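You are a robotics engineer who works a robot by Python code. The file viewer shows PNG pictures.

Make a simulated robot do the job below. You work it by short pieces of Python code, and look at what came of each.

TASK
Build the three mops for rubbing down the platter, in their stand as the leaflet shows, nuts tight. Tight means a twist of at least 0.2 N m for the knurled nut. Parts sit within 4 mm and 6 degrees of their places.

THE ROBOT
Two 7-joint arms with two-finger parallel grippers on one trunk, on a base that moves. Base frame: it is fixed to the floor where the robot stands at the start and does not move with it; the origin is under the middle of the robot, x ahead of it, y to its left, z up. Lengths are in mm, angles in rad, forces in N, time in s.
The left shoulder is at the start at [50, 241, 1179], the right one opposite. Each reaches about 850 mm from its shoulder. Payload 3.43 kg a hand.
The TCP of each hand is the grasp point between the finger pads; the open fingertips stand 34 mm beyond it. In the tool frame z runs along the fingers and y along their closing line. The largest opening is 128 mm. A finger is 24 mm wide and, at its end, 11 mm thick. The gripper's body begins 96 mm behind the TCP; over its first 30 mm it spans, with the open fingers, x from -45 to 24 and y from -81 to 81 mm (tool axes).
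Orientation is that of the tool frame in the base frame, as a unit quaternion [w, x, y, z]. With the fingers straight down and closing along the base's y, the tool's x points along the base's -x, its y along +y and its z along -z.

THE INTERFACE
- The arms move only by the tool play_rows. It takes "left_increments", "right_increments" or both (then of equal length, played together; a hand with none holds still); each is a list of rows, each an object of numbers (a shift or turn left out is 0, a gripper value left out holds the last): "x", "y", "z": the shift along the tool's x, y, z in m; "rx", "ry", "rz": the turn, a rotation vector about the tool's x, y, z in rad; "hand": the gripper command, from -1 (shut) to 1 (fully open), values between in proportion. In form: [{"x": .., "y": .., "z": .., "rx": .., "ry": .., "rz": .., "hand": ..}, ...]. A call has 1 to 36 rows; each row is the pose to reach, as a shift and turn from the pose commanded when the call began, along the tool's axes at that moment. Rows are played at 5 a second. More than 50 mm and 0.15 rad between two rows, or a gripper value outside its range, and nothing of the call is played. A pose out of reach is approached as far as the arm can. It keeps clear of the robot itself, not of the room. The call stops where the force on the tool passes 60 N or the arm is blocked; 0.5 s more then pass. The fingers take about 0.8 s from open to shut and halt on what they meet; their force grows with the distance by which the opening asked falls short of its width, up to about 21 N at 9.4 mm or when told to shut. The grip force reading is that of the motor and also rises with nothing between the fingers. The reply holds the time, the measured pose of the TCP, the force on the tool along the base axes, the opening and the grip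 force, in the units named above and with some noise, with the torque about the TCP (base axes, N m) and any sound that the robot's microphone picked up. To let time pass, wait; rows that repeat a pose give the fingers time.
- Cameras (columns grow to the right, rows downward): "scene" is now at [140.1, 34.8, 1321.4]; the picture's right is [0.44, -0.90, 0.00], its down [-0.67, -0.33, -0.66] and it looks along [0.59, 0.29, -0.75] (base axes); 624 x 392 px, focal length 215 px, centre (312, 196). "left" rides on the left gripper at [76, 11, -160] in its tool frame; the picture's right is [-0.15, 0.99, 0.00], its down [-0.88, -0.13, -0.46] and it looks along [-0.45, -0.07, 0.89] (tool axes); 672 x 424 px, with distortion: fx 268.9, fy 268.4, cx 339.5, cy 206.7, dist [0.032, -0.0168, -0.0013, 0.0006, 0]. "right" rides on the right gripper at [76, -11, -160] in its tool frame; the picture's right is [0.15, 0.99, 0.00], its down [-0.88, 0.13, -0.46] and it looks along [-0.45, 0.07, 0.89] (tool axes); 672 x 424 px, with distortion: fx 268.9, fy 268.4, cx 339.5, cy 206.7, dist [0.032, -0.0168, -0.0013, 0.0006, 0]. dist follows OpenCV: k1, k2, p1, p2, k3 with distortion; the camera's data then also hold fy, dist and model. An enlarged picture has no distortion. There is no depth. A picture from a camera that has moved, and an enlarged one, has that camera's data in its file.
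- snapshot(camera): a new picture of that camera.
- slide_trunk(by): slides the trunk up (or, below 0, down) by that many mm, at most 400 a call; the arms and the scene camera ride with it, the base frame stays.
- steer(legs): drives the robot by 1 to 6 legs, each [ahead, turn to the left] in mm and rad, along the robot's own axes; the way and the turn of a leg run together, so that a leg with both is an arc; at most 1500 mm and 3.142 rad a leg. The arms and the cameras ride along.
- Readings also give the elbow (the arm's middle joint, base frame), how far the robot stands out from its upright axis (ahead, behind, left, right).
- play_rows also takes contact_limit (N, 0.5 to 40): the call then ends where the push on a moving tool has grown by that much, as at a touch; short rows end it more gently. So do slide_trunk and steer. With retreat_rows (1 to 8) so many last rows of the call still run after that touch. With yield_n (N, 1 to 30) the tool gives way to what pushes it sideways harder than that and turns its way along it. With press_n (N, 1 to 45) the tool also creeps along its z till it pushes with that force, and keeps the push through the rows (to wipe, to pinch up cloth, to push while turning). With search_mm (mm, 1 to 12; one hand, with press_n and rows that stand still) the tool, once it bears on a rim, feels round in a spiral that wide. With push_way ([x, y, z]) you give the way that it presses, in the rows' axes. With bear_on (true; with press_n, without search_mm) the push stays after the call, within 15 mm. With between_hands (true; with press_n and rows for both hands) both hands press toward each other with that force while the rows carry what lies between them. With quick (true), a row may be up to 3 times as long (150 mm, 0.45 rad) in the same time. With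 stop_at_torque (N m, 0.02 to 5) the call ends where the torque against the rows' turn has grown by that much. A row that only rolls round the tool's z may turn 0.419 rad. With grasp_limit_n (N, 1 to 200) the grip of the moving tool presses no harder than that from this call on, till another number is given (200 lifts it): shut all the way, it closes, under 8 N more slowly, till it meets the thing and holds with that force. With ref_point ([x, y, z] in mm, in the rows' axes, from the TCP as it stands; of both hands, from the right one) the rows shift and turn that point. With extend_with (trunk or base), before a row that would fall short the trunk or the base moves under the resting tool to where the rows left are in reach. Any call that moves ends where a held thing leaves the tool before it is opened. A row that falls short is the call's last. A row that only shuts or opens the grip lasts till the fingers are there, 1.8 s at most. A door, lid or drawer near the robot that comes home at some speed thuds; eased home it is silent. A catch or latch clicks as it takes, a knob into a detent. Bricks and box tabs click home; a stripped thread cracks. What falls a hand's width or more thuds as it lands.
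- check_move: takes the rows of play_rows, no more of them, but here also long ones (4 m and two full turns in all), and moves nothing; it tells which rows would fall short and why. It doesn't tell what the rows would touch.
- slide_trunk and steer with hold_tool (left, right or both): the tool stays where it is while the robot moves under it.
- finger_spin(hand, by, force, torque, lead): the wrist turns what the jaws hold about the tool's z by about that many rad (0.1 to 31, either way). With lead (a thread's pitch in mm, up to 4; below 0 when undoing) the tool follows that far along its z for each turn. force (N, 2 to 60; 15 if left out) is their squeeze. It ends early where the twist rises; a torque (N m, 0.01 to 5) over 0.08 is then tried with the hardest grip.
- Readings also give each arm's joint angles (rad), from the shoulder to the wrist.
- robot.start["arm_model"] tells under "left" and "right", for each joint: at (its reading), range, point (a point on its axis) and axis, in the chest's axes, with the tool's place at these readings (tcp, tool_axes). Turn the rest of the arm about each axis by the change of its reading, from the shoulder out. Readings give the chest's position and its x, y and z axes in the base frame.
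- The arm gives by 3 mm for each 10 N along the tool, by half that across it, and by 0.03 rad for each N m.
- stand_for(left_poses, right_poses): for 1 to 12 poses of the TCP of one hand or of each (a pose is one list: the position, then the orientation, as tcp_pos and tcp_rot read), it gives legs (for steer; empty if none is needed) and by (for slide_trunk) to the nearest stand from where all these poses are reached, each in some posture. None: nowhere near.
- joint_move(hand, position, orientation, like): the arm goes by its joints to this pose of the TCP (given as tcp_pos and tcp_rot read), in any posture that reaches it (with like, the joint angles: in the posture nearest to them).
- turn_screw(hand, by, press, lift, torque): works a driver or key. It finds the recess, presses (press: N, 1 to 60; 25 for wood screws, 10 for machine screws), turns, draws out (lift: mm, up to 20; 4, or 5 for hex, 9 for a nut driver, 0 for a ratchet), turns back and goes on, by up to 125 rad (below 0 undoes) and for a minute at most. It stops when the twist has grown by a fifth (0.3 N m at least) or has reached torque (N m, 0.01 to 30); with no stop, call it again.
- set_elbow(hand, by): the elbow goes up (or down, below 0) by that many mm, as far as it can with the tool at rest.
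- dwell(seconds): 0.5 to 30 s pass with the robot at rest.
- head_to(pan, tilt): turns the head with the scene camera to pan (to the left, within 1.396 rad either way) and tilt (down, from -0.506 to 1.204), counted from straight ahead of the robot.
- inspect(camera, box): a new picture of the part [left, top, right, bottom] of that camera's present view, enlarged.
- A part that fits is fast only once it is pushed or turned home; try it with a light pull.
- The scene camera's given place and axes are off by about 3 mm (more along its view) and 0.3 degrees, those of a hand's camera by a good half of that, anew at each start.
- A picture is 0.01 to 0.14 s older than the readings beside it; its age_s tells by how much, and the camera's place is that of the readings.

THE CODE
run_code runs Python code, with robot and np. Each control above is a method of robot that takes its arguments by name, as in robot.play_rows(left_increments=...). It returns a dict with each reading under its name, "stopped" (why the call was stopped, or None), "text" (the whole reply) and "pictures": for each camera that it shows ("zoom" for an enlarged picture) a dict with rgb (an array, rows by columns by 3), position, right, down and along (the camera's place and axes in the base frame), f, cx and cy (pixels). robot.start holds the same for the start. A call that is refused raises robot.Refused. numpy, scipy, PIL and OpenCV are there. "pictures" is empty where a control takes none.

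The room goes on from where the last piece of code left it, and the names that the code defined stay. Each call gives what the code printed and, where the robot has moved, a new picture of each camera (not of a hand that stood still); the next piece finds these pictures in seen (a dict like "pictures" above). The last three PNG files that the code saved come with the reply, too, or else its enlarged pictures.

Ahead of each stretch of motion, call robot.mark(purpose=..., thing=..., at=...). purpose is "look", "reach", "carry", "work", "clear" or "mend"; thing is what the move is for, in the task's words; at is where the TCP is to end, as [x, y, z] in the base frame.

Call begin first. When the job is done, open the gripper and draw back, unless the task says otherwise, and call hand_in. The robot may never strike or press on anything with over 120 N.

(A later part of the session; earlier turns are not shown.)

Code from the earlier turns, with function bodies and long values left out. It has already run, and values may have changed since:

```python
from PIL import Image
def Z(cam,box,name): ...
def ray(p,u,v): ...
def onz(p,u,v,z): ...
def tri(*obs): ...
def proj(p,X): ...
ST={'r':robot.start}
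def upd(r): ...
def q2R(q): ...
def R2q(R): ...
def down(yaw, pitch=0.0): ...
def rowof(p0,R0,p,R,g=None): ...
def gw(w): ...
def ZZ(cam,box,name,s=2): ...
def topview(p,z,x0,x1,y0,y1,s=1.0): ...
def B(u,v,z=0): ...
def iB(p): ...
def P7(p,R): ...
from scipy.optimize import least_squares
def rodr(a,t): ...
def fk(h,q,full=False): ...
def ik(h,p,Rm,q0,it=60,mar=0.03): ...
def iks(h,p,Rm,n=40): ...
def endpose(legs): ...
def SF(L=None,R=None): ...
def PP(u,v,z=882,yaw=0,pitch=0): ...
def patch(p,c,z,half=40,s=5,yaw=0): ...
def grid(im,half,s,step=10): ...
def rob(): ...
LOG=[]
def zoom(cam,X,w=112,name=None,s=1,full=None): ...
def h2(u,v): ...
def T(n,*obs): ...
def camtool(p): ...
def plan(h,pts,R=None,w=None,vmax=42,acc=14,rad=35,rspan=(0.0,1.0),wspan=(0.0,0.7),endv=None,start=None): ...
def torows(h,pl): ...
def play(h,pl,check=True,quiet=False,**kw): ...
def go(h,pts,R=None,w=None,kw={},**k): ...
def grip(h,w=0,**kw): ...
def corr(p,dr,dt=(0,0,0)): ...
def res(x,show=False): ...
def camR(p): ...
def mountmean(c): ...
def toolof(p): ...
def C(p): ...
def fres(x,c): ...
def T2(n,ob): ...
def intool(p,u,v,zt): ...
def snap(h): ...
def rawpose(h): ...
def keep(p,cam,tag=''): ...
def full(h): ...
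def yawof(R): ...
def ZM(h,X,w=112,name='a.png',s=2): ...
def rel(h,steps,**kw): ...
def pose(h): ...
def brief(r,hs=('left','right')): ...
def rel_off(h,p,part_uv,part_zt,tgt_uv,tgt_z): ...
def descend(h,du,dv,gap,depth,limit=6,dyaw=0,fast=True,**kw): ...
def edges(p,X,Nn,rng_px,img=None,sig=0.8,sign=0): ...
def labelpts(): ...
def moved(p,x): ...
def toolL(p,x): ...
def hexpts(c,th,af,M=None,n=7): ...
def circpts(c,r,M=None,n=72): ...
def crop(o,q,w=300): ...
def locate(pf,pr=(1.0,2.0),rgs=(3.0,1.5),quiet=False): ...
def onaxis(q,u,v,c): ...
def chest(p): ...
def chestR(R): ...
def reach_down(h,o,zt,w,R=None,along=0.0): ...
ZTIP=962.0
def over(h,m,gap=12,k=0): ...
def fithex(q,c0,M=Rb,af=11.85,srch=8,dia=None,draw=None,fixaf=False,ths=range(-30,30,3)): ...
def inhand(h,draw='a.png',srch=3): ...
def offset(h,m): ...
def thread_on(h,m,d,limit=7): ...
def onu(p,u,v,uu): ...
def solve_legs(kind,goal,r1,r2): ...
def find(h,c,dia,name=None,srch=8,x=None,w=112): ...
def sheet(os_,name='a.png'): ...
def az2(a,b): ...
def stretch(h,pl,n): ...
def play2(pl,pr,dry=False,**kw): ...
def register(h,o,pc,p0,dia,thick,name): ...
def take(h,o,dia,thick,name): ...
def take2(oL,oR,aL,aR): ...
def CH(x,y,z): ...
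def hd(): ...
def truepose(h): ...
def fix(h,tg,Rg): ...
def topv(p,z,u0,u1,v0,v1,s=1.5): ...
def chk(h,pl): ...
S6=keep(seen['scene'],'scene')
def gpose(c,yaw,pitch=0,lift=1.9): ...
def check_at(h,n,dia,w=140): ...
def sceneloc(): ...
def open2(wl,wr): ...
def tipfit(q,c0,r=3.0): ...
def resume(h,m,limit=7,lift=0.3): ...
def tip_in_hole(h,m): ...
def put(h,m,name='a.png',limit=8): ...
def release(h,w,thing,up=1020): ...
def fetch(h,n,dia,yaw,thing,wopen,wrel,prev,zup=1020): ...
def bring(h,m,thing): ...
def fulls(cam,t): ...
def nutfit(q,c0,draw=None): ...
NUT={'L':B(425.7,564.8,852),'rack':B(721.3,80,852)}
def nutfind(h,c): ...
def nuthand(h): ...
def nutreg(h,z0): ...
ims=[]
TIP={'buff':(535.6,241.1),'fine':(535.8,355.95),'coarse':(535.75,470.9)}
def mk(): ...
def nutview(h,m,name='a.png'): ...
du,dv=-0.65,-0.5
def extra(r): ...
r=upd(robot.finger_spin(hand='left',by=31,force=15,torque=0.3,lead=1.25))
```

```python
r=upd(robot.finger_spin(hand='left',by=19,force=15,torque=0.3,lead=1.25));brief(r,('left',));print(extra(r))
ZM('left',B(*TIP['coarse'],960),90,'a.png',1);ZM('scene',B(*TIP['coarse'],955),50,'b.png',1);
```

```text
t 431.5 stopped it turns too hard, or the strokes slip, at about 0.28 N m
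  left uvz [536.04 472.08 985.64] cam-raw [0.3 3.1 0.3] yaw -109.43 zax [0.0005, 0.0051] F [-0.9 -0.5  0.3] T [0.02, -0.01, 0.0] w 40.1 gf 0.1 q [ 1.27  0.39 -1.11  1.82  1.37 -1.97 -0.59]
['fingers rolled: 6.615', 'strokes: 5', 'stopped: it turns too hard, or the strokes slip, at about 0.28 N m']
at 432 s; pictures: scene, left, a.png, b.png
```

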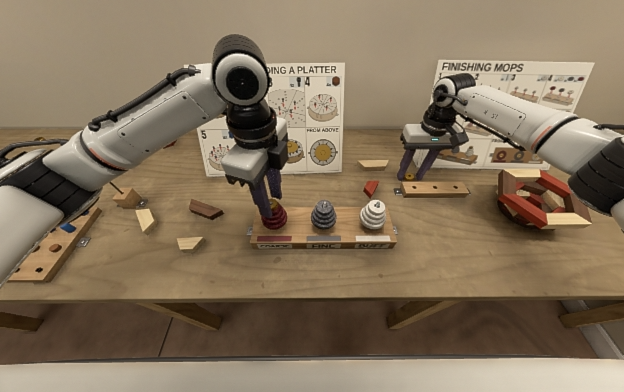

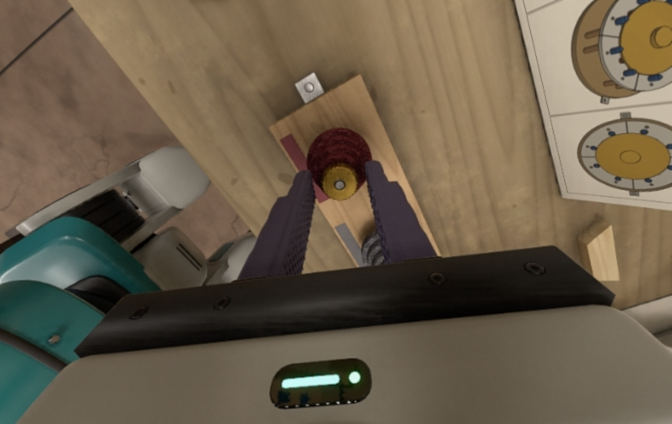

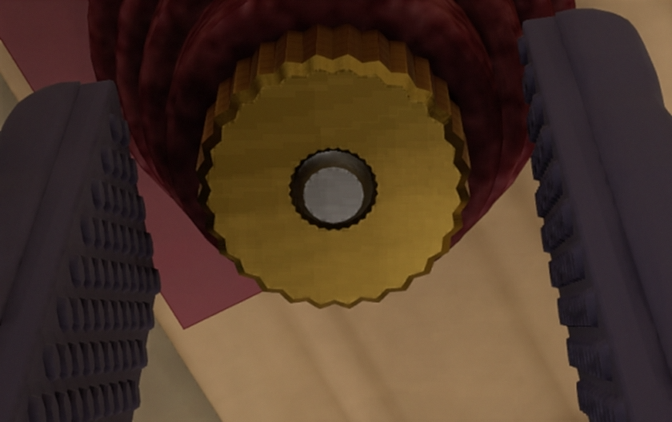

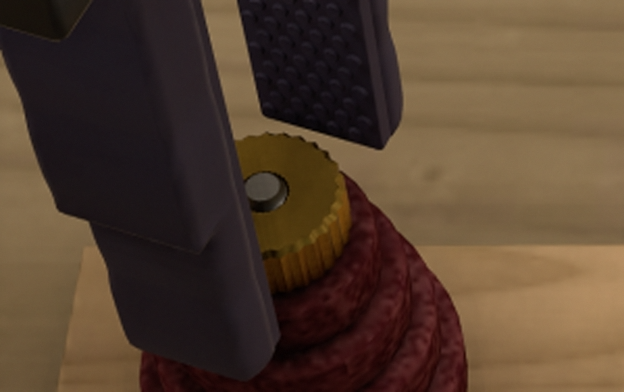

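```python
oR=nutfind('right',NUT['rack']);assert oR['ok'] and abs(oR['d'][0])<0.8
z0=pose('right')[0][2];robot.mark(purpose='reach',thing='knurled nut behind the rack',at=pose('right')[0].tolist());grip('right');o=nutreg('right',z0)
tr,Rr=over('right','buff',gap=9);pL,pR=pose('left')[0],pose('right')[0]
robot.mark(purpose='carry',thing='knurled nut',at=tr.tolist())
pl=plan('left',[np.r_[pL[:2],1050],CH(350,270,1065)],down(hd()),rad=22,rspan=(0.2,1))
pr=plan('right',[np.r_[pR[:2],1028],tr+B(18,-15,22),tr],Rr,rad=[50,13])
r=play2(pl,pr)
o=nuthand('right');d=offset('right','buff')
zc1=ZM('right',B(*TIP['coarse'],950),70,'b.png',1)
```

```text
nut [720.81  80.21 852.  ] r 4.34 inl 36 in tool [-0.12 -0.11 23.88]
t 432.6 stopped None
  right uvz [720.81  80.59 875.94] cam-raw [ 0.1 -0.3 -0.1] yaw -0.15 zax [-0.0043, -0.0055] F [-0.1 -0.7  0.5] T [0.0, 0.0, 0.05] w 26.1 gf 21.3 q [ 1.4   0.57 -1.49  0.92 -1.68  1.48 -2.79]
nut in hand [-0.17 -0.24 23.96] r 4.34 inl 36
t 437.2 stopped None
  left uvz [ 465.66  657.97 1065.39] cam-raw [-1.2  1.8  0.8] yaw 0.20 zax [0.0024, 0.0005] F [0.4 0.5 0.4] T [-0.01, 0.01, 0.0] w 40.1 gf 0.0 q [ 1.7   1.13 -1.33  2.18  1.82 -1.83  1.09]
  right uvz [ 535.51  241.59 1007.04] cam-raw [ 0.2 -2.2 -0.1] yaw -0.14 zax [-0.0043, -0.0053] F [-0.2  0.1  0.1] T [-0.04, 0.01, -0.01] w 26.1 gf 21.2 q [ 1.55  0.68 -1.39  1.91 -1.53  1.74 -1.9 ]
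elbows [ 314.29  902.12 1218.1 ] [ 419.14  -30.26 1195.6 ]
nut in hand [-0.18 -0.24 23.96] r 4.36 inl 33
locate [-0.1   2.13  0.41] mrad [-2.45  1.34 -0.66] inl 156 rms 0.14
part [535.34 241.78 983.29] offset du 0.26 dv -0.68 gap 9.3 dyaw 0.2 tilt [0.001, 0.002]
at 437 s; pictures: scene, right, left, b.png
```

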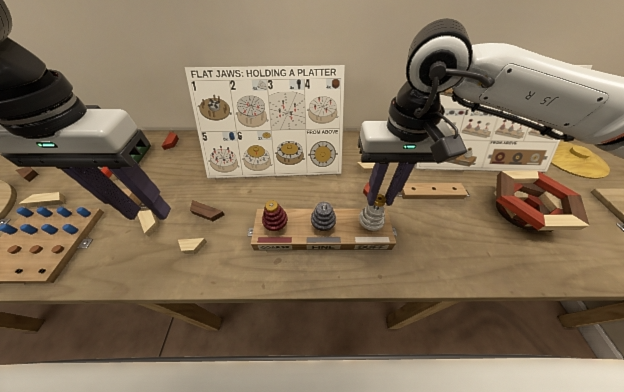

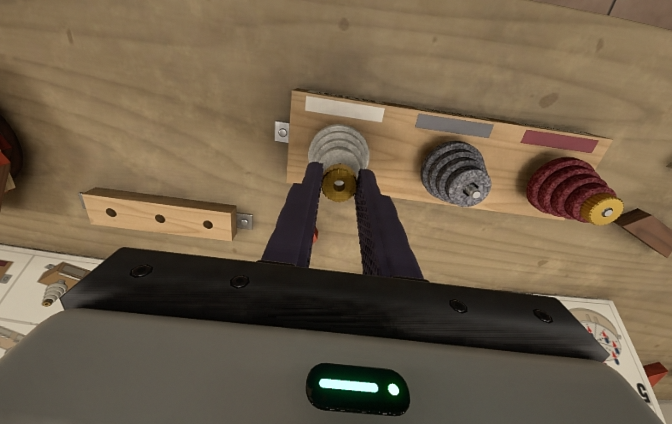

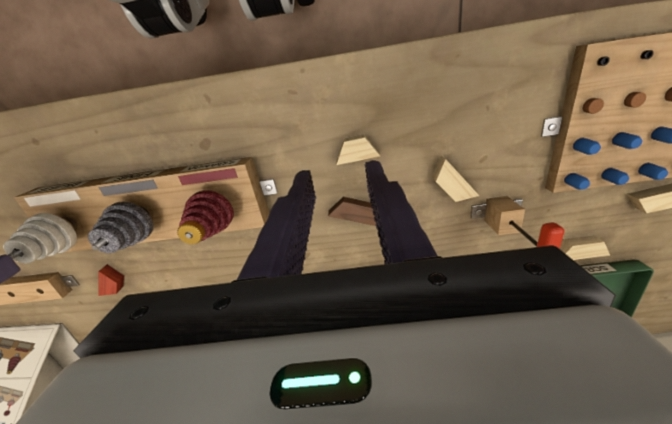

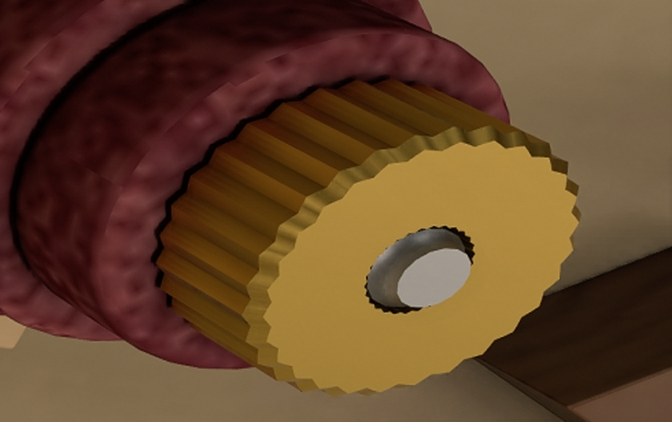

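```python
du,dv=d[0],d[1]
r=rel('right',[(du*0.7,dv*0.7,-2.5),(du,dv,-5.5),(du,dv,-(d[2]-1.5))])
q,pc=nutview('right','buff')
```

```text
t 438.2 stopped None
  right uvz [535.59 240.45 999.41] cam-raw [-0.6 -1.6  0.2] yaw -0.31 zax [-0.0042, -0.0058] F [-0.2 -0.7  0.1] T [0.03, 0.0, -0.03] w 26.1 gf 20.1 q [ 1.53  0.68 -1.4   1.92 -1.54  1.73 -1.91]
nut in hand [-0.2  -0.24 23.96] r 4.33 inl 33
nut [535.8  240.65 975.93] bottom over tip 1.9 tilt [-0.0038, -0.0065]
at 438 s; pictures: scene, right, a.png
```

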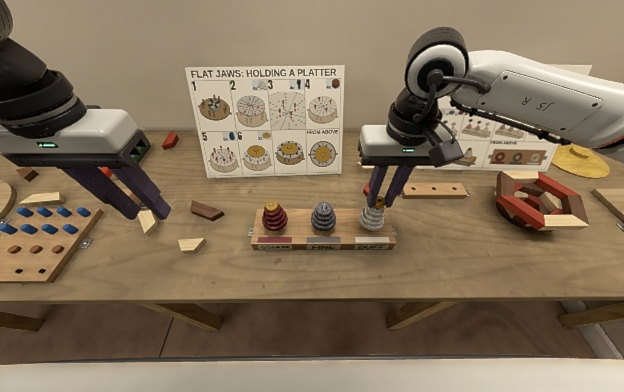

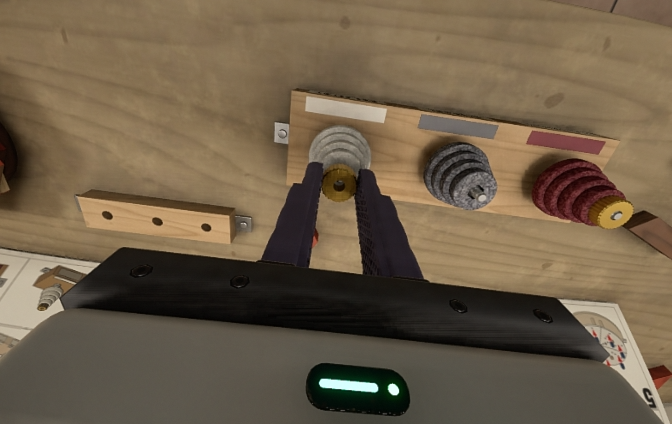

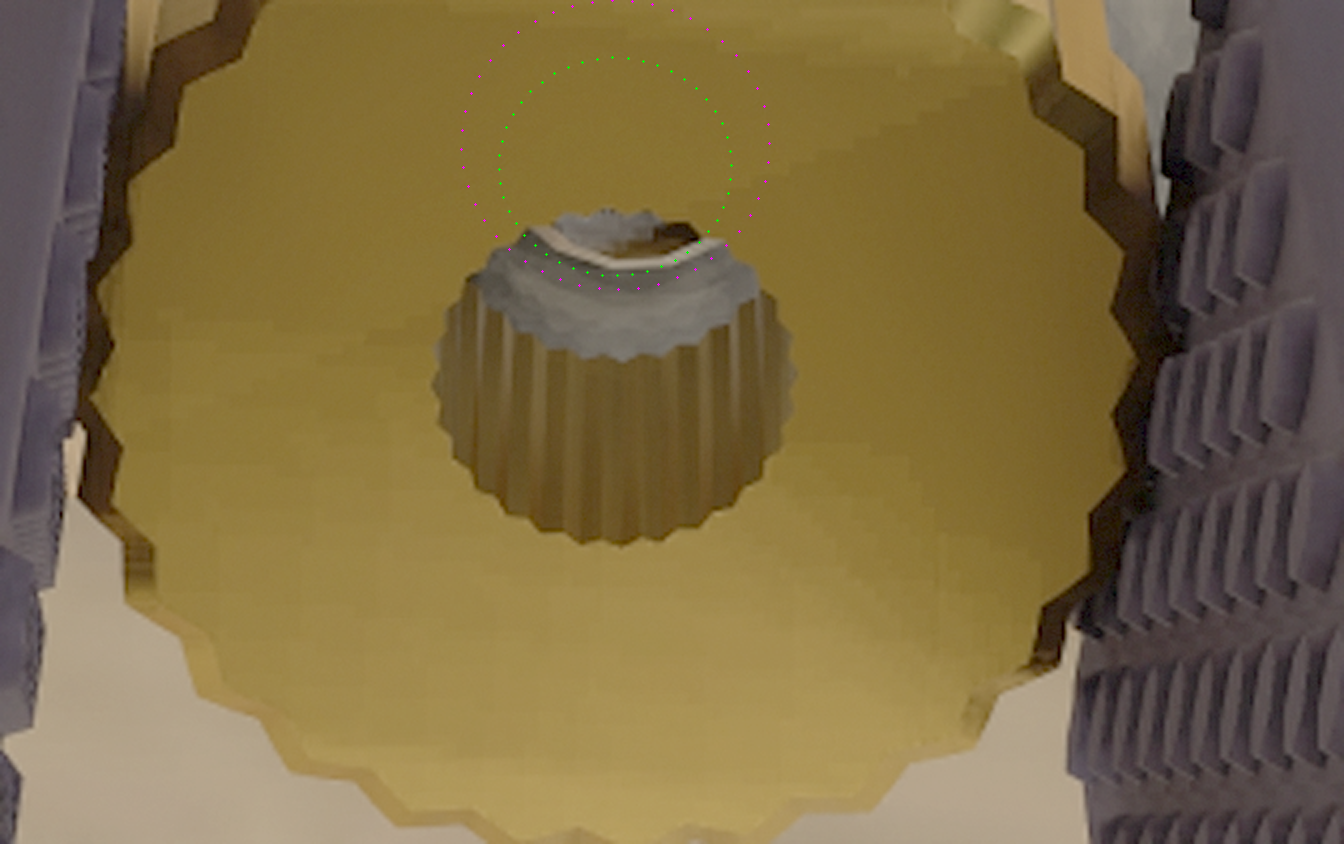

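```python
du,dv=-0.3,0.5
r=rel('right',[(du,dv,-0.3),(du,dv,-1.5)]+[(du,dv,-z) for z in(3.5,5.5,7.5,9.5,11,12.5,14)],contact_limit=4)
q,pc=nutview('right','buff')
assert -10.5<pc[2]-12-ZTIP<-7.5
robot.mark(purpose='work',thing='knurled nut on the buff mop',at=B(535.6,241.1,984).tolist())
r=upd(robot.finger_spin(hand='right',by=31,force=15,torque=0.3,lead=1.25));brief(r,('right',));print(extra(r))
ZM('right',B(*TIP['buff'],960),90,'b.png',1);
```

```text
t 440.4 stopped stopped in row 9 (right hand): the force on the tool changed by as much as was asked; the commanded pose now lies on the row's line, as far along as the tool got
  right uvz [535.32 240.64 989.86] cam-raw [-1.2  0.7 -0.5] yaw -0.23 zax [-0.0025, -0.0048] F [-0.9  0.6 -0.2] T [0.02, 0.0, -0.01] w 26.1 gf 21.1 q [ 1.52  0.69 -1.41  1.92 -1.57  1.71 -1.91]
>> ["stopped in row 9 (right hand): the force on the tool changed by as much as was asked; the commanded pose now lies on the row's line, as far along as the tool got"]
nut in hand [-0.2  -0.24 23.96] r 4.34 inl 36
nut [535.55 240.67 966.41] bottom over tip -7.6 tilt [-0.0021, -0.0072]
t 500.2 stopped None
  right uvz [536.62 241.95 985.78] cam-raw [ 0.7  1.  -0.8] yaw 99.61 zax [-0.0101, 0.0058] F [-0.7  0.1  0.4] T [-0.02, 0.0, -0.05] w 41.2 gf 0.1 q [ 1.29  0.64 -1.14  1.91 -1.69  1.89  2.61]
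['fingers rolled: 20.246', 'strokes: 7']
at 500 s; pictures: scene, right, a.png, b.png
```

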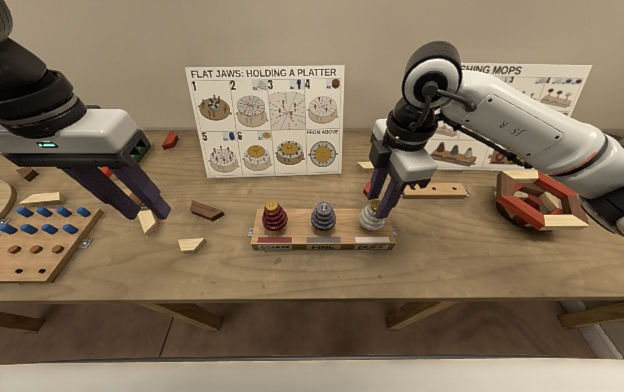

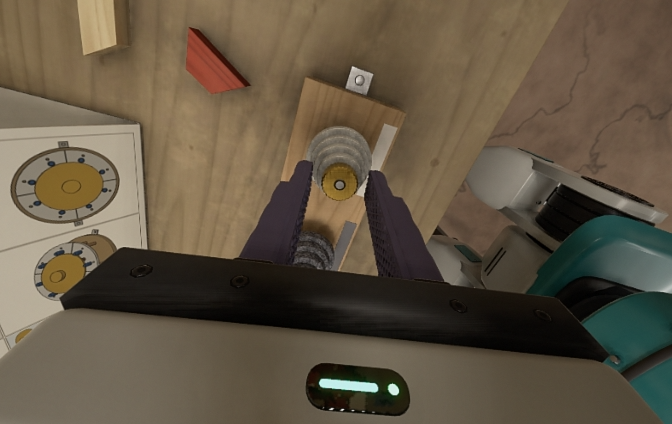

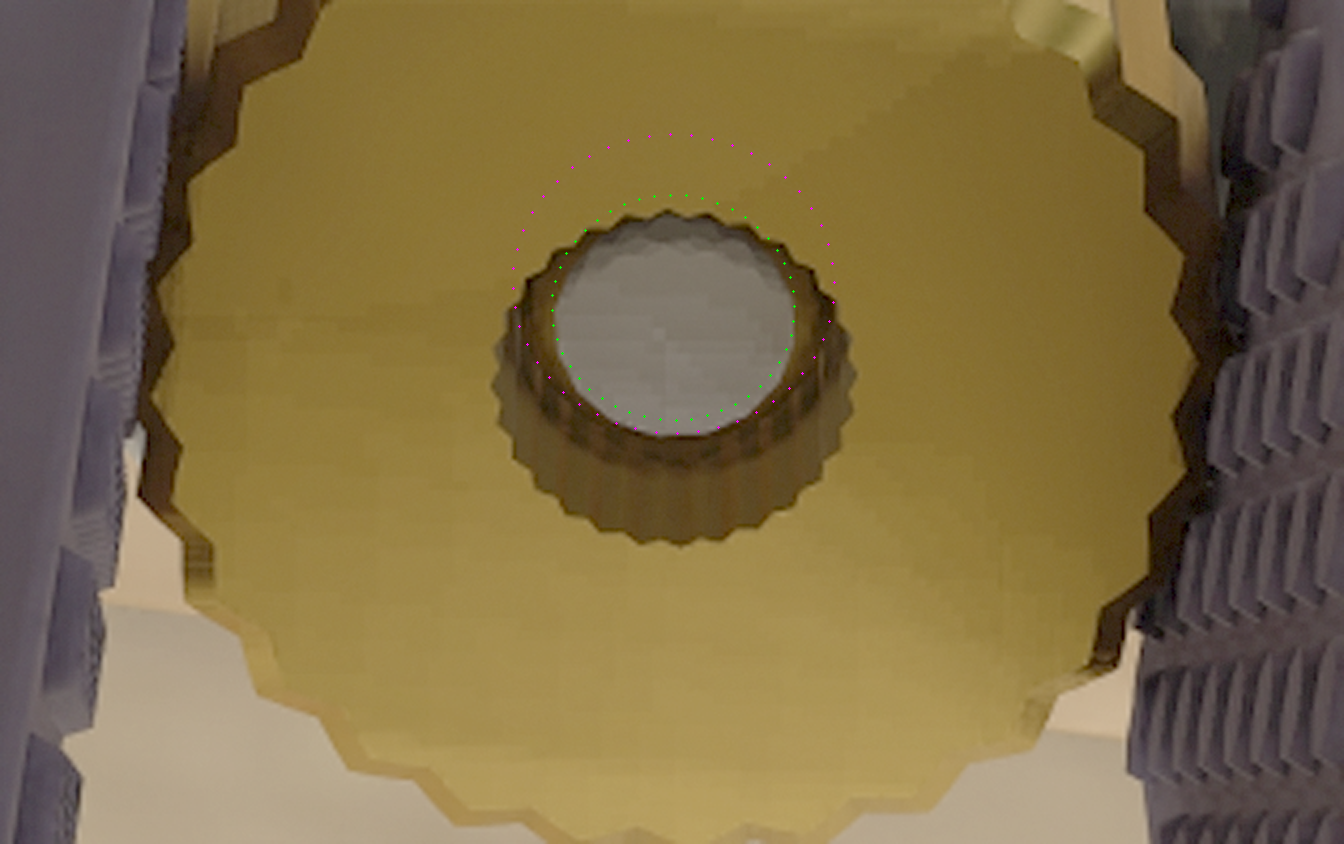

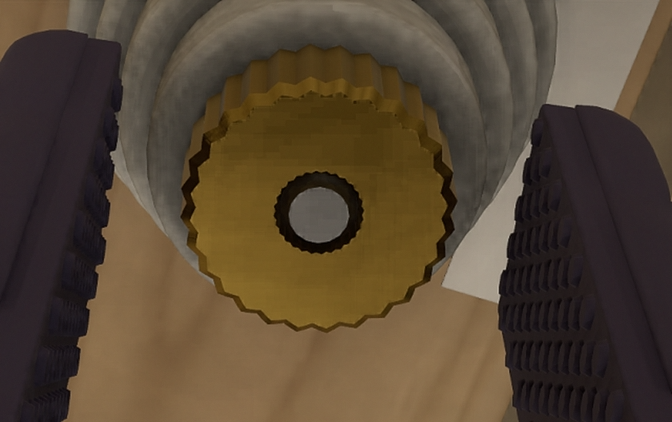

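```python
r=upd(robot.finger_spin(hand='right',by=19,force=15,torque=0.3,lead=1.25));brief(r,('right',));print(extra(r))
ZM('right',B(*TIP['buff'],960),90,'a.png',1);ZM('scene',B(*TIP['buff'],955),50,'b.png',1);
```

```text
t 534.5 stopped it turns too hard, or the strokes slip, at about 0.25 N m
  right uvz [536.33 240.47 985.51] cam-raw [-0.2 -1.7 -0.2] yaw 122.32 zax [-0.0096, 0.0094] F [ 0.3 -0.1  0.4] T [-0.01, 0.01, -0.02] w 41.2 gf 0.1 q [ 1.27  0.64 -1.13  1.92 -1.7   1.89  2.21]
['fingers rolled: 5.585', 'strokes: 4', 'stopped: it turns too hard, or the strokes slip, at about 0.25 N m']
at 534 s; pictures: scene, right, a.png, b.png
```

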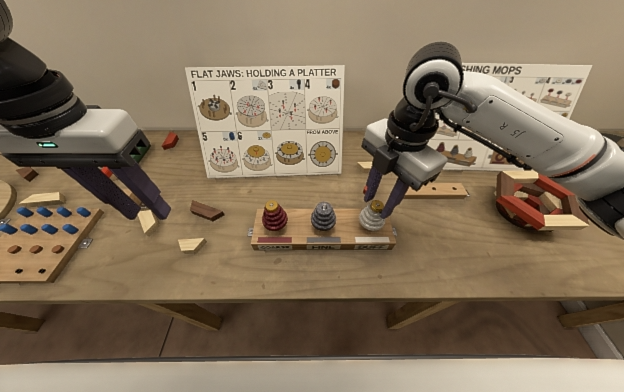

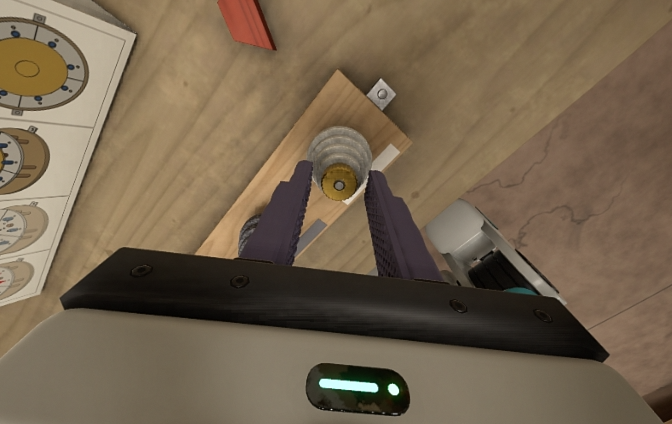

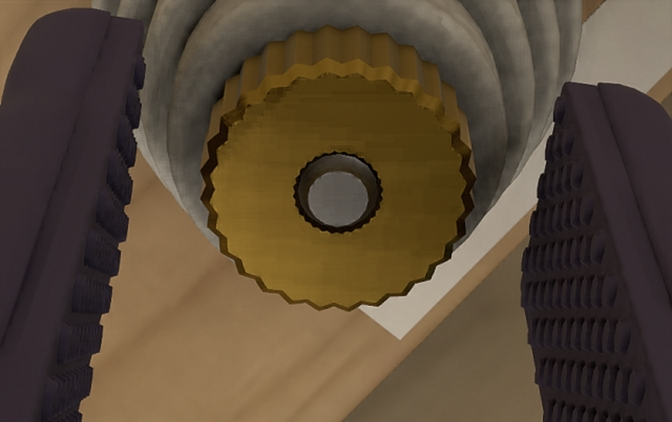

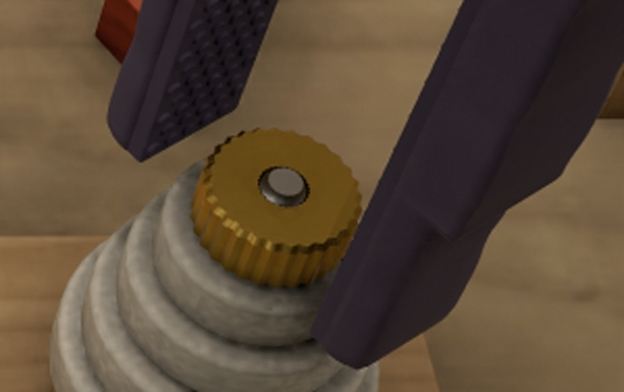

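```python
import inspect as _i
print(ST['r']['text'])
pf=robot.snapshot(camera='scene')['pictures']['scene'];Image.fromarray(pf['rgb']).resize((1248,784),Image.LANCZOS).save('s.png')
z=ZM('right',B(*TIP['buff'],958),112,'a.png')
z=ZM('scene',B(536,300,945),110,'b.png')
```

```text
time_s: 534.5
left_tcp_pos: [306.6, 744.9, 1064.9]
left_tcp_rot: [0.001, -0.114, 0.994, 0.0]
left_ft_force: [-0.2, 0.0, 0.5]
left_mean force: [-0.07, 0.08, 0.28]
left_wrist_torque: [0.01, 0.0, -0.02]
left_gripper_width: 40.1
left_grip_force: 0.0
left_joint angles: [1.702, 1.129, -1.335, 2.176, 1.822, -1.826, 1.086]
left_elbow: [103.3, 949.7, 1218.1]
right_tcp_pos: [468.4, 355.8, 985.6]
right_tcp_rot: [-0.001, 0.925, -0.38, -0.007]
right_ft_force: [0.3, 0.0, 0.4]
right_mean force: [0.37, 0.07, -0.29]
right_wrist_torque: [-0.01, 0.01, -0.02]
right_gripper_width: 41.2
right_grip_force: 0.1
right_joint angles: [1.274, 0.639, -1.126, 1.916, -1.7, 1.89, 2.211]
right_elbow: [410.0, 74.8, 1125.4]
trunk travel left (down, up): [-367.0, 34.0]
robot x, y, heading: [24.3, 406.1, 0.225]
stands out: [495.0, 280.0, 577.0, 480.0]
chest position: [25.5, 407.1, 1196.1]
chest axes: [[0.9742, 0.2258, 0.0], [-0.2258, 0.9742, 0.0], [0.0, 0.0, 1.0]]
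head pan, tilt: [-0.002, 0.899]
fingers rolled: 5.585
strokes: 4
stopped: it turns too hard, or the strokes slip, at about 0.25 N m
at 534 s; pictures: s.png, a.png, b.png
```

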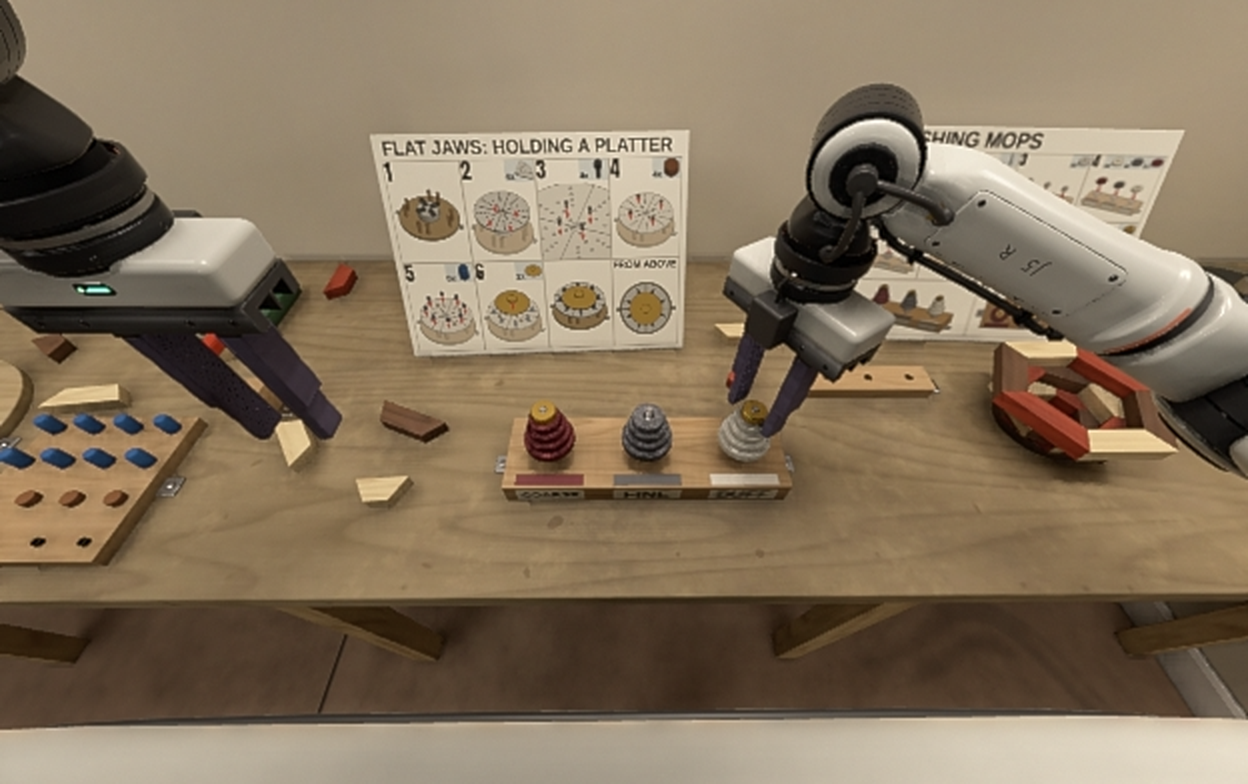

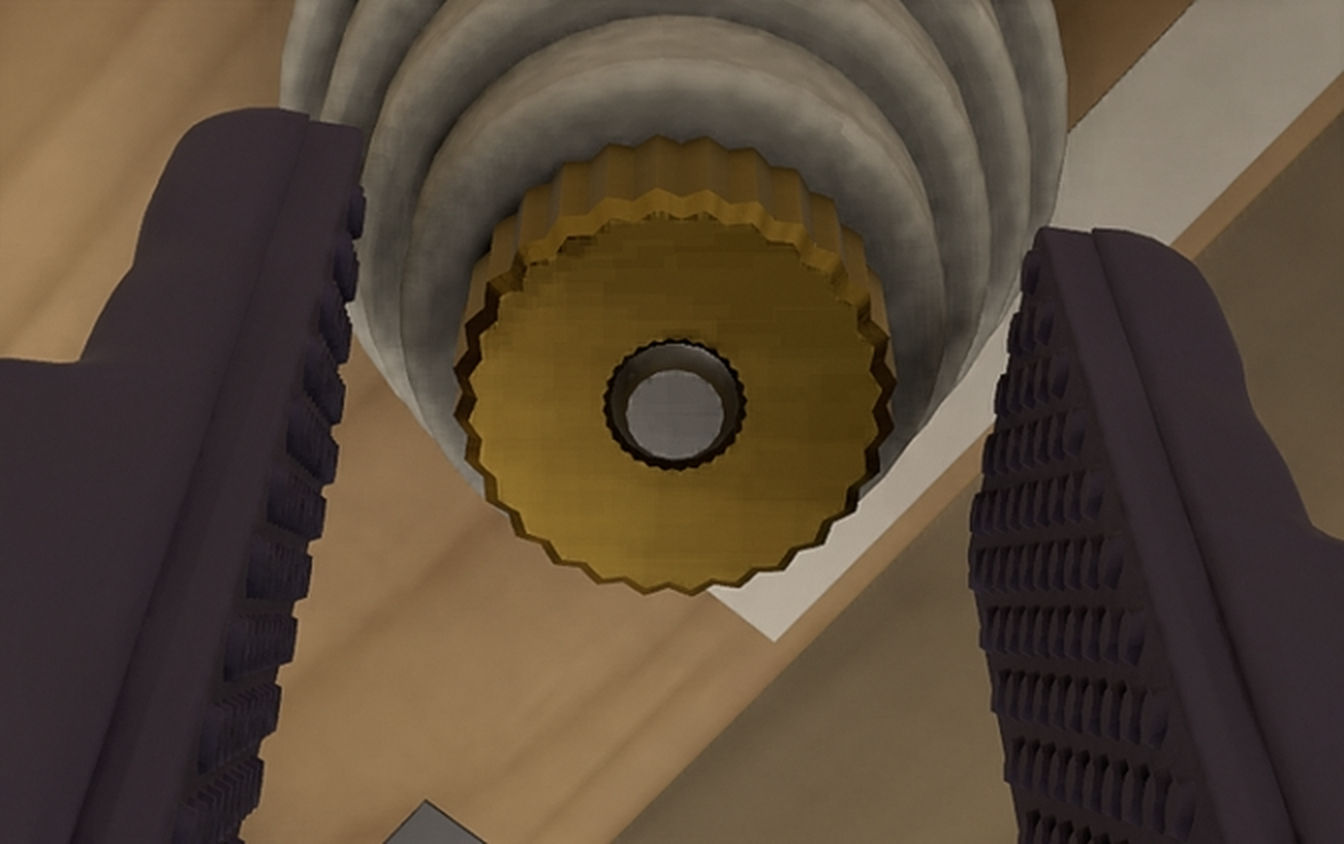

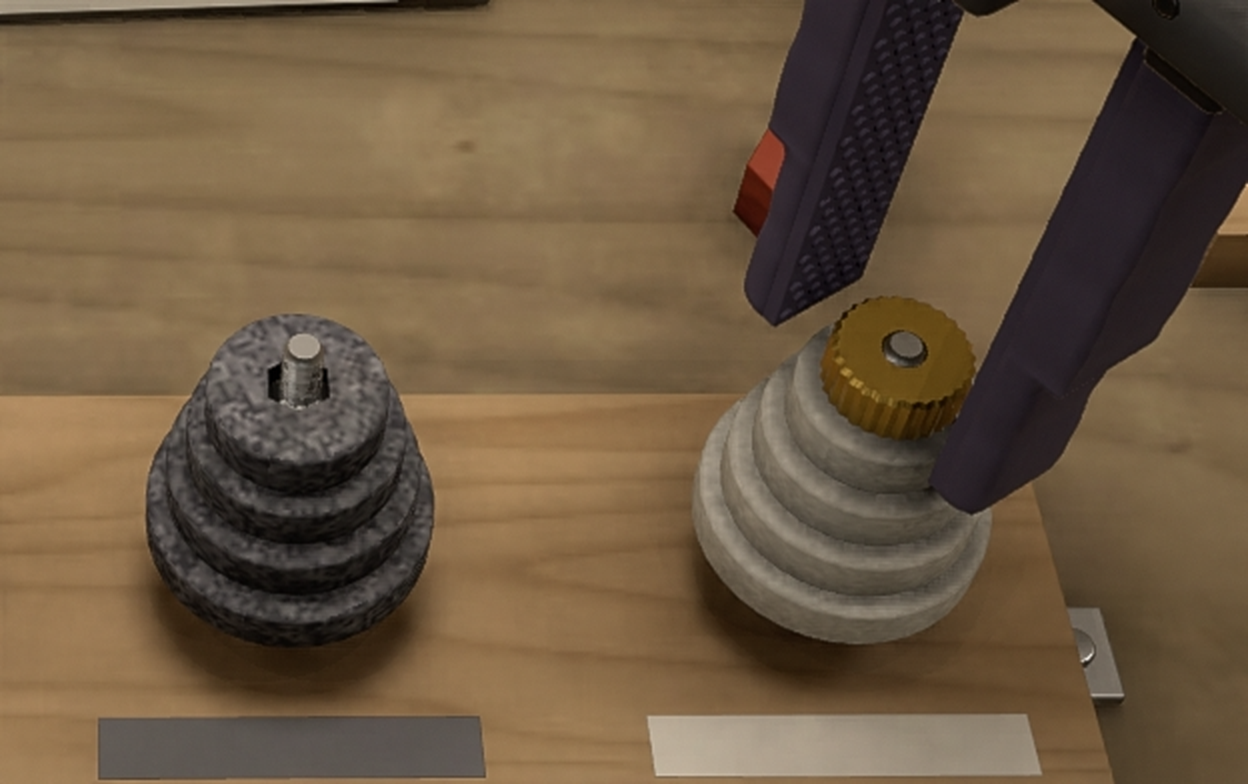

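```python
def test_stand(u,v,h,cyaw,zs=(960,876),q=None):
    hr=np.radians(h);du,dv=897-u,1348-v
    x,y=du*np.cos(hr)+dv*np.sin(hr),-du*np.sin(hr)+dv*np.cos(hr)
    p0,R0=pose('right')
    a=(CH(380,-255,1075),down(hd()+185),None)
    pl=[(p0+[0,0,50],R0,None),a,(CH(x,y,zs[0]),down(hd()+cyaw),None),(CH(x,y,zs[1]),down(hd()+cyaw),None)]
    t=robot.check_move(right_increments=torows('right',pl))['text']
    print((u,v,h,cyaw),'chest',round(x),round(y),t[:400])
for s in [(115,1300,90,270),(115,1200,90,280),(120,1150,90,290),(140,1300,70,290),(150,1400,45,300)]:
    test_stand(*s)
print(robot.start['arm_model']['right'])
```

```text
(115, 1300, 90, 270) chest 48 -782 every row is in reach
(115, 1200, 90, 280) chest 148 -782 every row is in reach
(120, 1150, 90, 290) chest 198 -777 every row is in reach
(140, 1300, 70, 290) chest 304 -695 every row is in reach
(150, 1400, 45, 300) chest 491 -565 every row is in reach
{'at': [1.81148, 0.11188, -1.11055, 1.78128, -1.20567, 1.97798, -1.33814], 'range': [[-1.15192, 2.96706], [-0.40143, 2.56563], [-2.56563, 2.56563], [0.03491, 2.51327], [-2.86234, 2.86234], [-2.00713, 2.00713], [-3.00197, 3.00197]], 'point': [[50.0, -176.8, 0.0], [50.0, -241.2, 0.0], [139.8, -251.5, 22.0], [349.0, -258.0, 82.6], [347.7, -170.6, 127.1], [304.8, 11.8, 207.8], [304.7, 11.7, 152.8]], 'axis': [[0.0, -1.0, 0.0], [0.2384, 0.0, -0.9712], [0.9651, -0.1117, 0.2369], [-0.2618, -0.4413, 0.8583], [-0.2102, 0.894, 0.3956], [-0.9734, -0.2293, 0.0012], [-0.001, -0.0008, -1.0]], 'slides': [False, False, False, False, False, False, False], 'tcp': [304.6, 11.6, -28.2], 'tool_axes': [[-1.0, 0.0013, 0.001], [0.0013, 1.0, -0.0008], [-0.001, -0.0008, -1.0]]}
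at 534 s; pictures: scene
```

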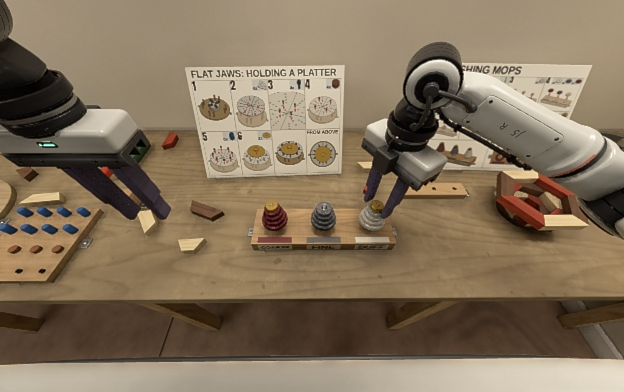

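```python
sc=[p for p in LOG if p['cam']=='scene']
for i,p in enumerate(sc):
    if p['f']<300: print(i,p['t'],iB(p['position']).round(0),iB(p['along']).round(2),round(p['f']))
for n in ['S0','S1','S2','S3','S4','S5','S6']:
    p=globals()[n]
    try: print(n,iB(p['position']).round(0),iB(p['along']).round(2),round(p['f']))
    except Exception as e: print(n,type(p))
ims=[Image.fromarray(globals()[n]['rgb']) for n in ['S0','S1','S2','S3','S4','S5'] if isinstance(globals()[n],dict) and 'rgb' in globals()[n]]
W=Image.new('RGB',(624*2,392*3))
for i,im in enumerate(ims):W.paste(im,((i%2)*624,(i//2)*392))
W.save('a.png')
```

```text
Traceback (most recent call last):
  File "code107", line 3, in <module>
    if p['f']<300: print(i,p['t'],iB(p['position']).round(0),iB(p['along']).round(2),round(p['f']))
                           ~^^^^^
KeyError: 't'
at 534 s; pictures: none, as the robot has not moved
```

```python
for i,p in enumerate(sc):
    if p['f']<300: print(i,p.get('t'),iB(p['position']).round(0),iB(p['along']).round(2),round(p['f']))
for n in ['S0','S1','S2','S3','S4','S5','S6']:
    p=globals()[n]
    try: print(n,iB(p['position']).round(0),iB(p['along']).round(2),round(p['f']))
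    except Exception as e: print(n,type(p))
ims=[Image.fromarray(globals()[n]['rgb']) for n in ['S0','S1','S2','S3','S4','S5'] if isinstance(globals()[n],dict) and 'rgb' in globals()[n]]
W=Image.new('RGB',(624*2,392*3))
for i,im in enumerate(ims):W.paste(im,((i%2)*624,(i//2)*392))
W.save('a.png')
```

```text
0 None [ 326.  380. 1317.] [ 0.62 -0.06 -0.78] 215
9 57.5 [ 326.  380. 1325.] [ 0.62 -0.06 -0.78] 215
14 76.4 [ 326.  380. 1326.] [ 0.62 -0.06 -0.78] 215
16 89.2 [ 310. -515. 1338.] [ 0.73 -0.02 -0.68] 215
19 124.6 [ 336.  387. 1326.] [ 0.62  0.   -0.78] 215
20 124.6 [ 336.  387. 1326.] [ 0.62  0.   -0.78] 215
22 124.6 [ 336.  387. 1326.] [ 0.62  0.   -0.78] 215
25 156.9 [ 357. 1346. 1331.] [ 0.62  0.04 -0.78] 215
26 156.9 [ 357. 1346. 1331.] [ 0.62  0.04 -0.78] 215
28 156.9 [ 357. 1346. 1331.] [ 0.62  0.04 -0.78] 215
33 191.6 [ 337.  371. 1327.] [ 0.62 -0.01 -0.78] 215
34 191.6 [ 337.  371. 1327.] [ 0.62 -0.01 -0.78] 215
S0 <class 'dict'>
S1 [ 144.    3. 1321.] [ 0.64  0.15 -0.75] 215
S2 [ 133.  -73. 1337.] [ 0.6  -0.53 -0.6 ] 215
S3 [ 112.   65. 1355.] [ 0.43  0.79 -0.44] 215
S4 [ 326.  380. 1317.] [ 0.62 -0.06 -0.78] 215
S5 [ 310. -515. 1338.] [ 0.73 -0.02 -0.68] 215
S6 [ 357. 1346. 1331.] [ 0.62  0.04 -0.78] 215
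at 534 s; pictures: a.png
```

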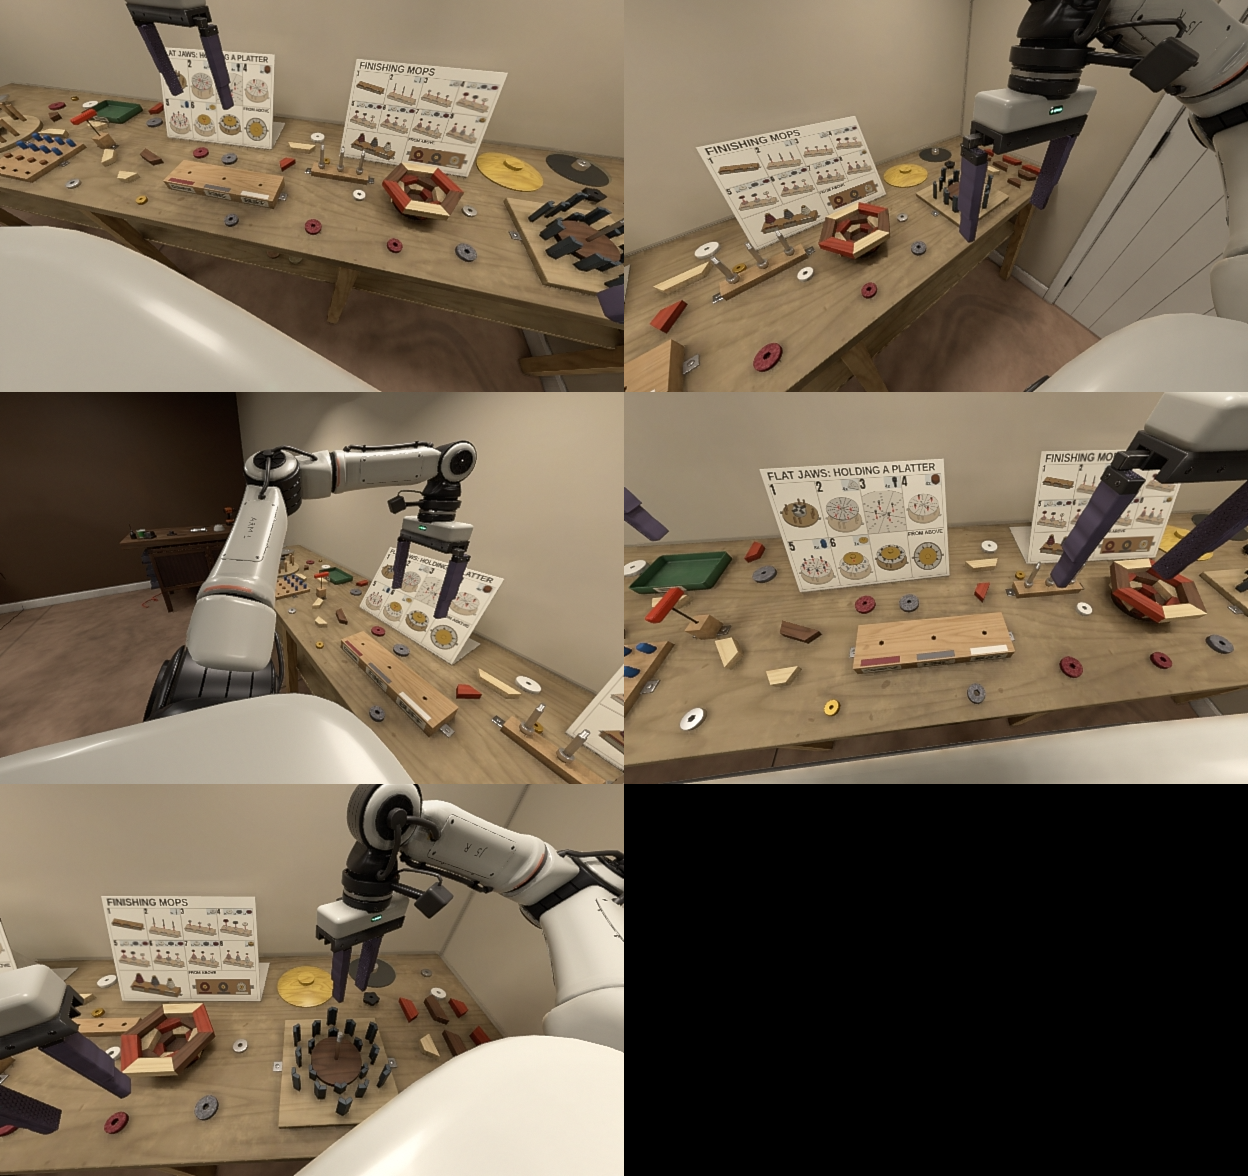

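```python
Image.fromarray(S6['rgb']).resize((1248,784),Image.LANCZOS).save('a.png')
p0,R0=pose('right');tg=CH(380,-270,1075)
pl=plan('right',[p0+[0,0,80],tg],down(hd()+180),w=48,rad=30,rspan=(0.12,1.0),wspan=(0.3,1))
print(len(pl),[iB(p).round(0).tolist() for p,_,_ in pl])
robot.mark(purpose='clear',thing='knurled nut of the buff mop',at=[float(x) for x in tg])
r=play('right',pl)
def legs_side(goal,r1):
    def mk(x):
        t1=np.radians(x[0]-rob()[2]);return [[float(-abs(t1)*r1),float(t1)],[float(x[1]),0.0]]
    def f(x):
        X,Y,h=endpose(mk(x));return iB([X,Y,0])[:2]-np.array(goal)
    s=least_squares(f,[90,800]);return mk(s.x)
legs=legs_side((112,1190),45);print(legs)
```

```text
12 [[536.0, 240.0, 990.0], [536.0, 240.0, 1002.0], [536.0, 240.0, 1021.0], [536.0, 240.0, 1043.0], [532.0, 228.0, 1060.0], [525.0, 208.0, 1068.0], [518.0, 187.0, 1070.0], [511.0, 166.0, 1071.0], [504.0, 146.0, 1073.0], [499.0, 132.0, 1074.0], [496.0, 123.0, 1075.0], [495.0, 120.0, 1075.0]]
t 537.1 stopped None
  right uvz [ 494.84  119.52 1074.64] cam-raw [ 0.4 -0.8  0.7] yaw -179.78 zax [0.0021, -0.0025] F [-0.1 -0.3  0. ] T [0.0, 0.01, 0.01] w 48.1 gf 0.0 q [ 1.69  1.08 -1.31  2.06 -1.35  1.86  1.02]
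[[-68.52965739756887, 1.5228812755015304], [843.5802899877476, 0.0]]
at 537 s; pictures: scene, right, a.png
```

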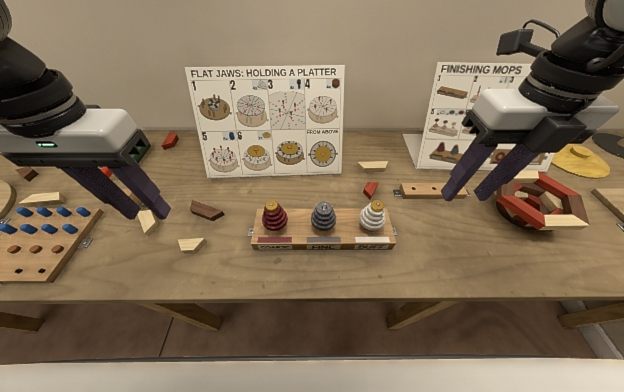

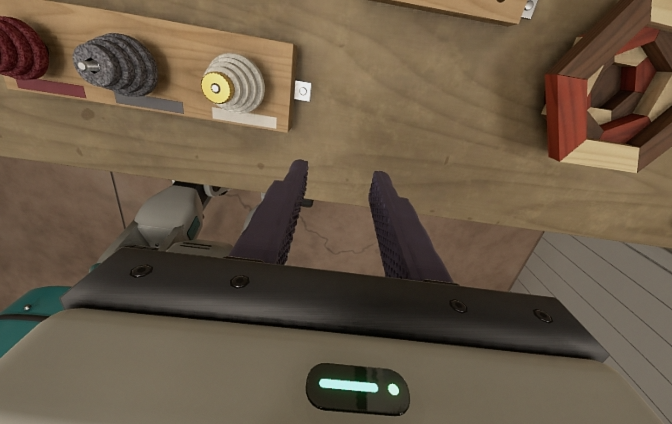

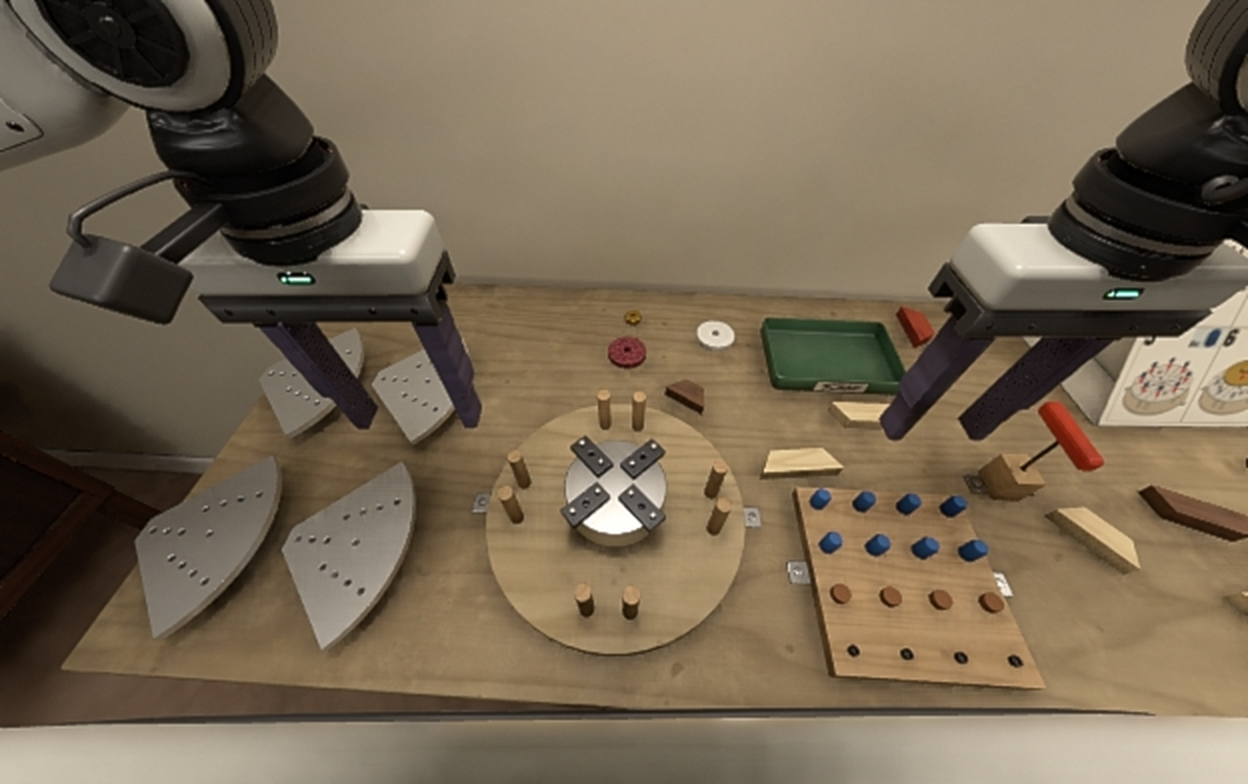

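```python
N3=B(897,1348,852)
robot.mark(purpose='reach',thing='third knurled nut',at=[float(N3[0]),float(N3[1]),876.0])
r=upd(robot.steer(legs=legs));print(extra(r),rob())
u,v,h=rob();pan=np.arctan2(1348-v,897-u)-np.radians(h);print(pan)
r=upd(robot.head_to(pan=float(max(pan+0.25,-1.2)),tilt=0.75));print(extra(r));brief(r)
z=ZM('scene',N3,60,'a.png')
```

```text
[] (np.float64(115.6734818274718), np.float64(1178.0730646279583), np.float64(86.8665436913025))
-1.3019568797911982
[]
t 547.0 stopped None
  left uvz [-131.07 1543.84 1065.72] cam-raw [ 0.9 -0.4  0.2] yaw 87.07 zax [0.0, 0.0019] F [ 0.5 -0.2 -0.8] T [0.0, 0.01, -0.01] w 40.1 gf 0.1 q [ 1.72  1.13 -1.35  2.17  1.83 -1.82  1.09]
  right uvz [ 406.66 1542.79 1074.76] cam-raw [ 0.7 -0.3 -1.7] yaw -93.00 zax [0.0021, 0.0021] F [ 0.   0.  -0.3] T [-0.02, 0.0, 0.0] w 48.1 gf 0.1 q [ 1.69  1.07 -1.31  2.06 -1.35  1.86  1.02]
at 547 s; pictures: scene, right, left, a.png
```

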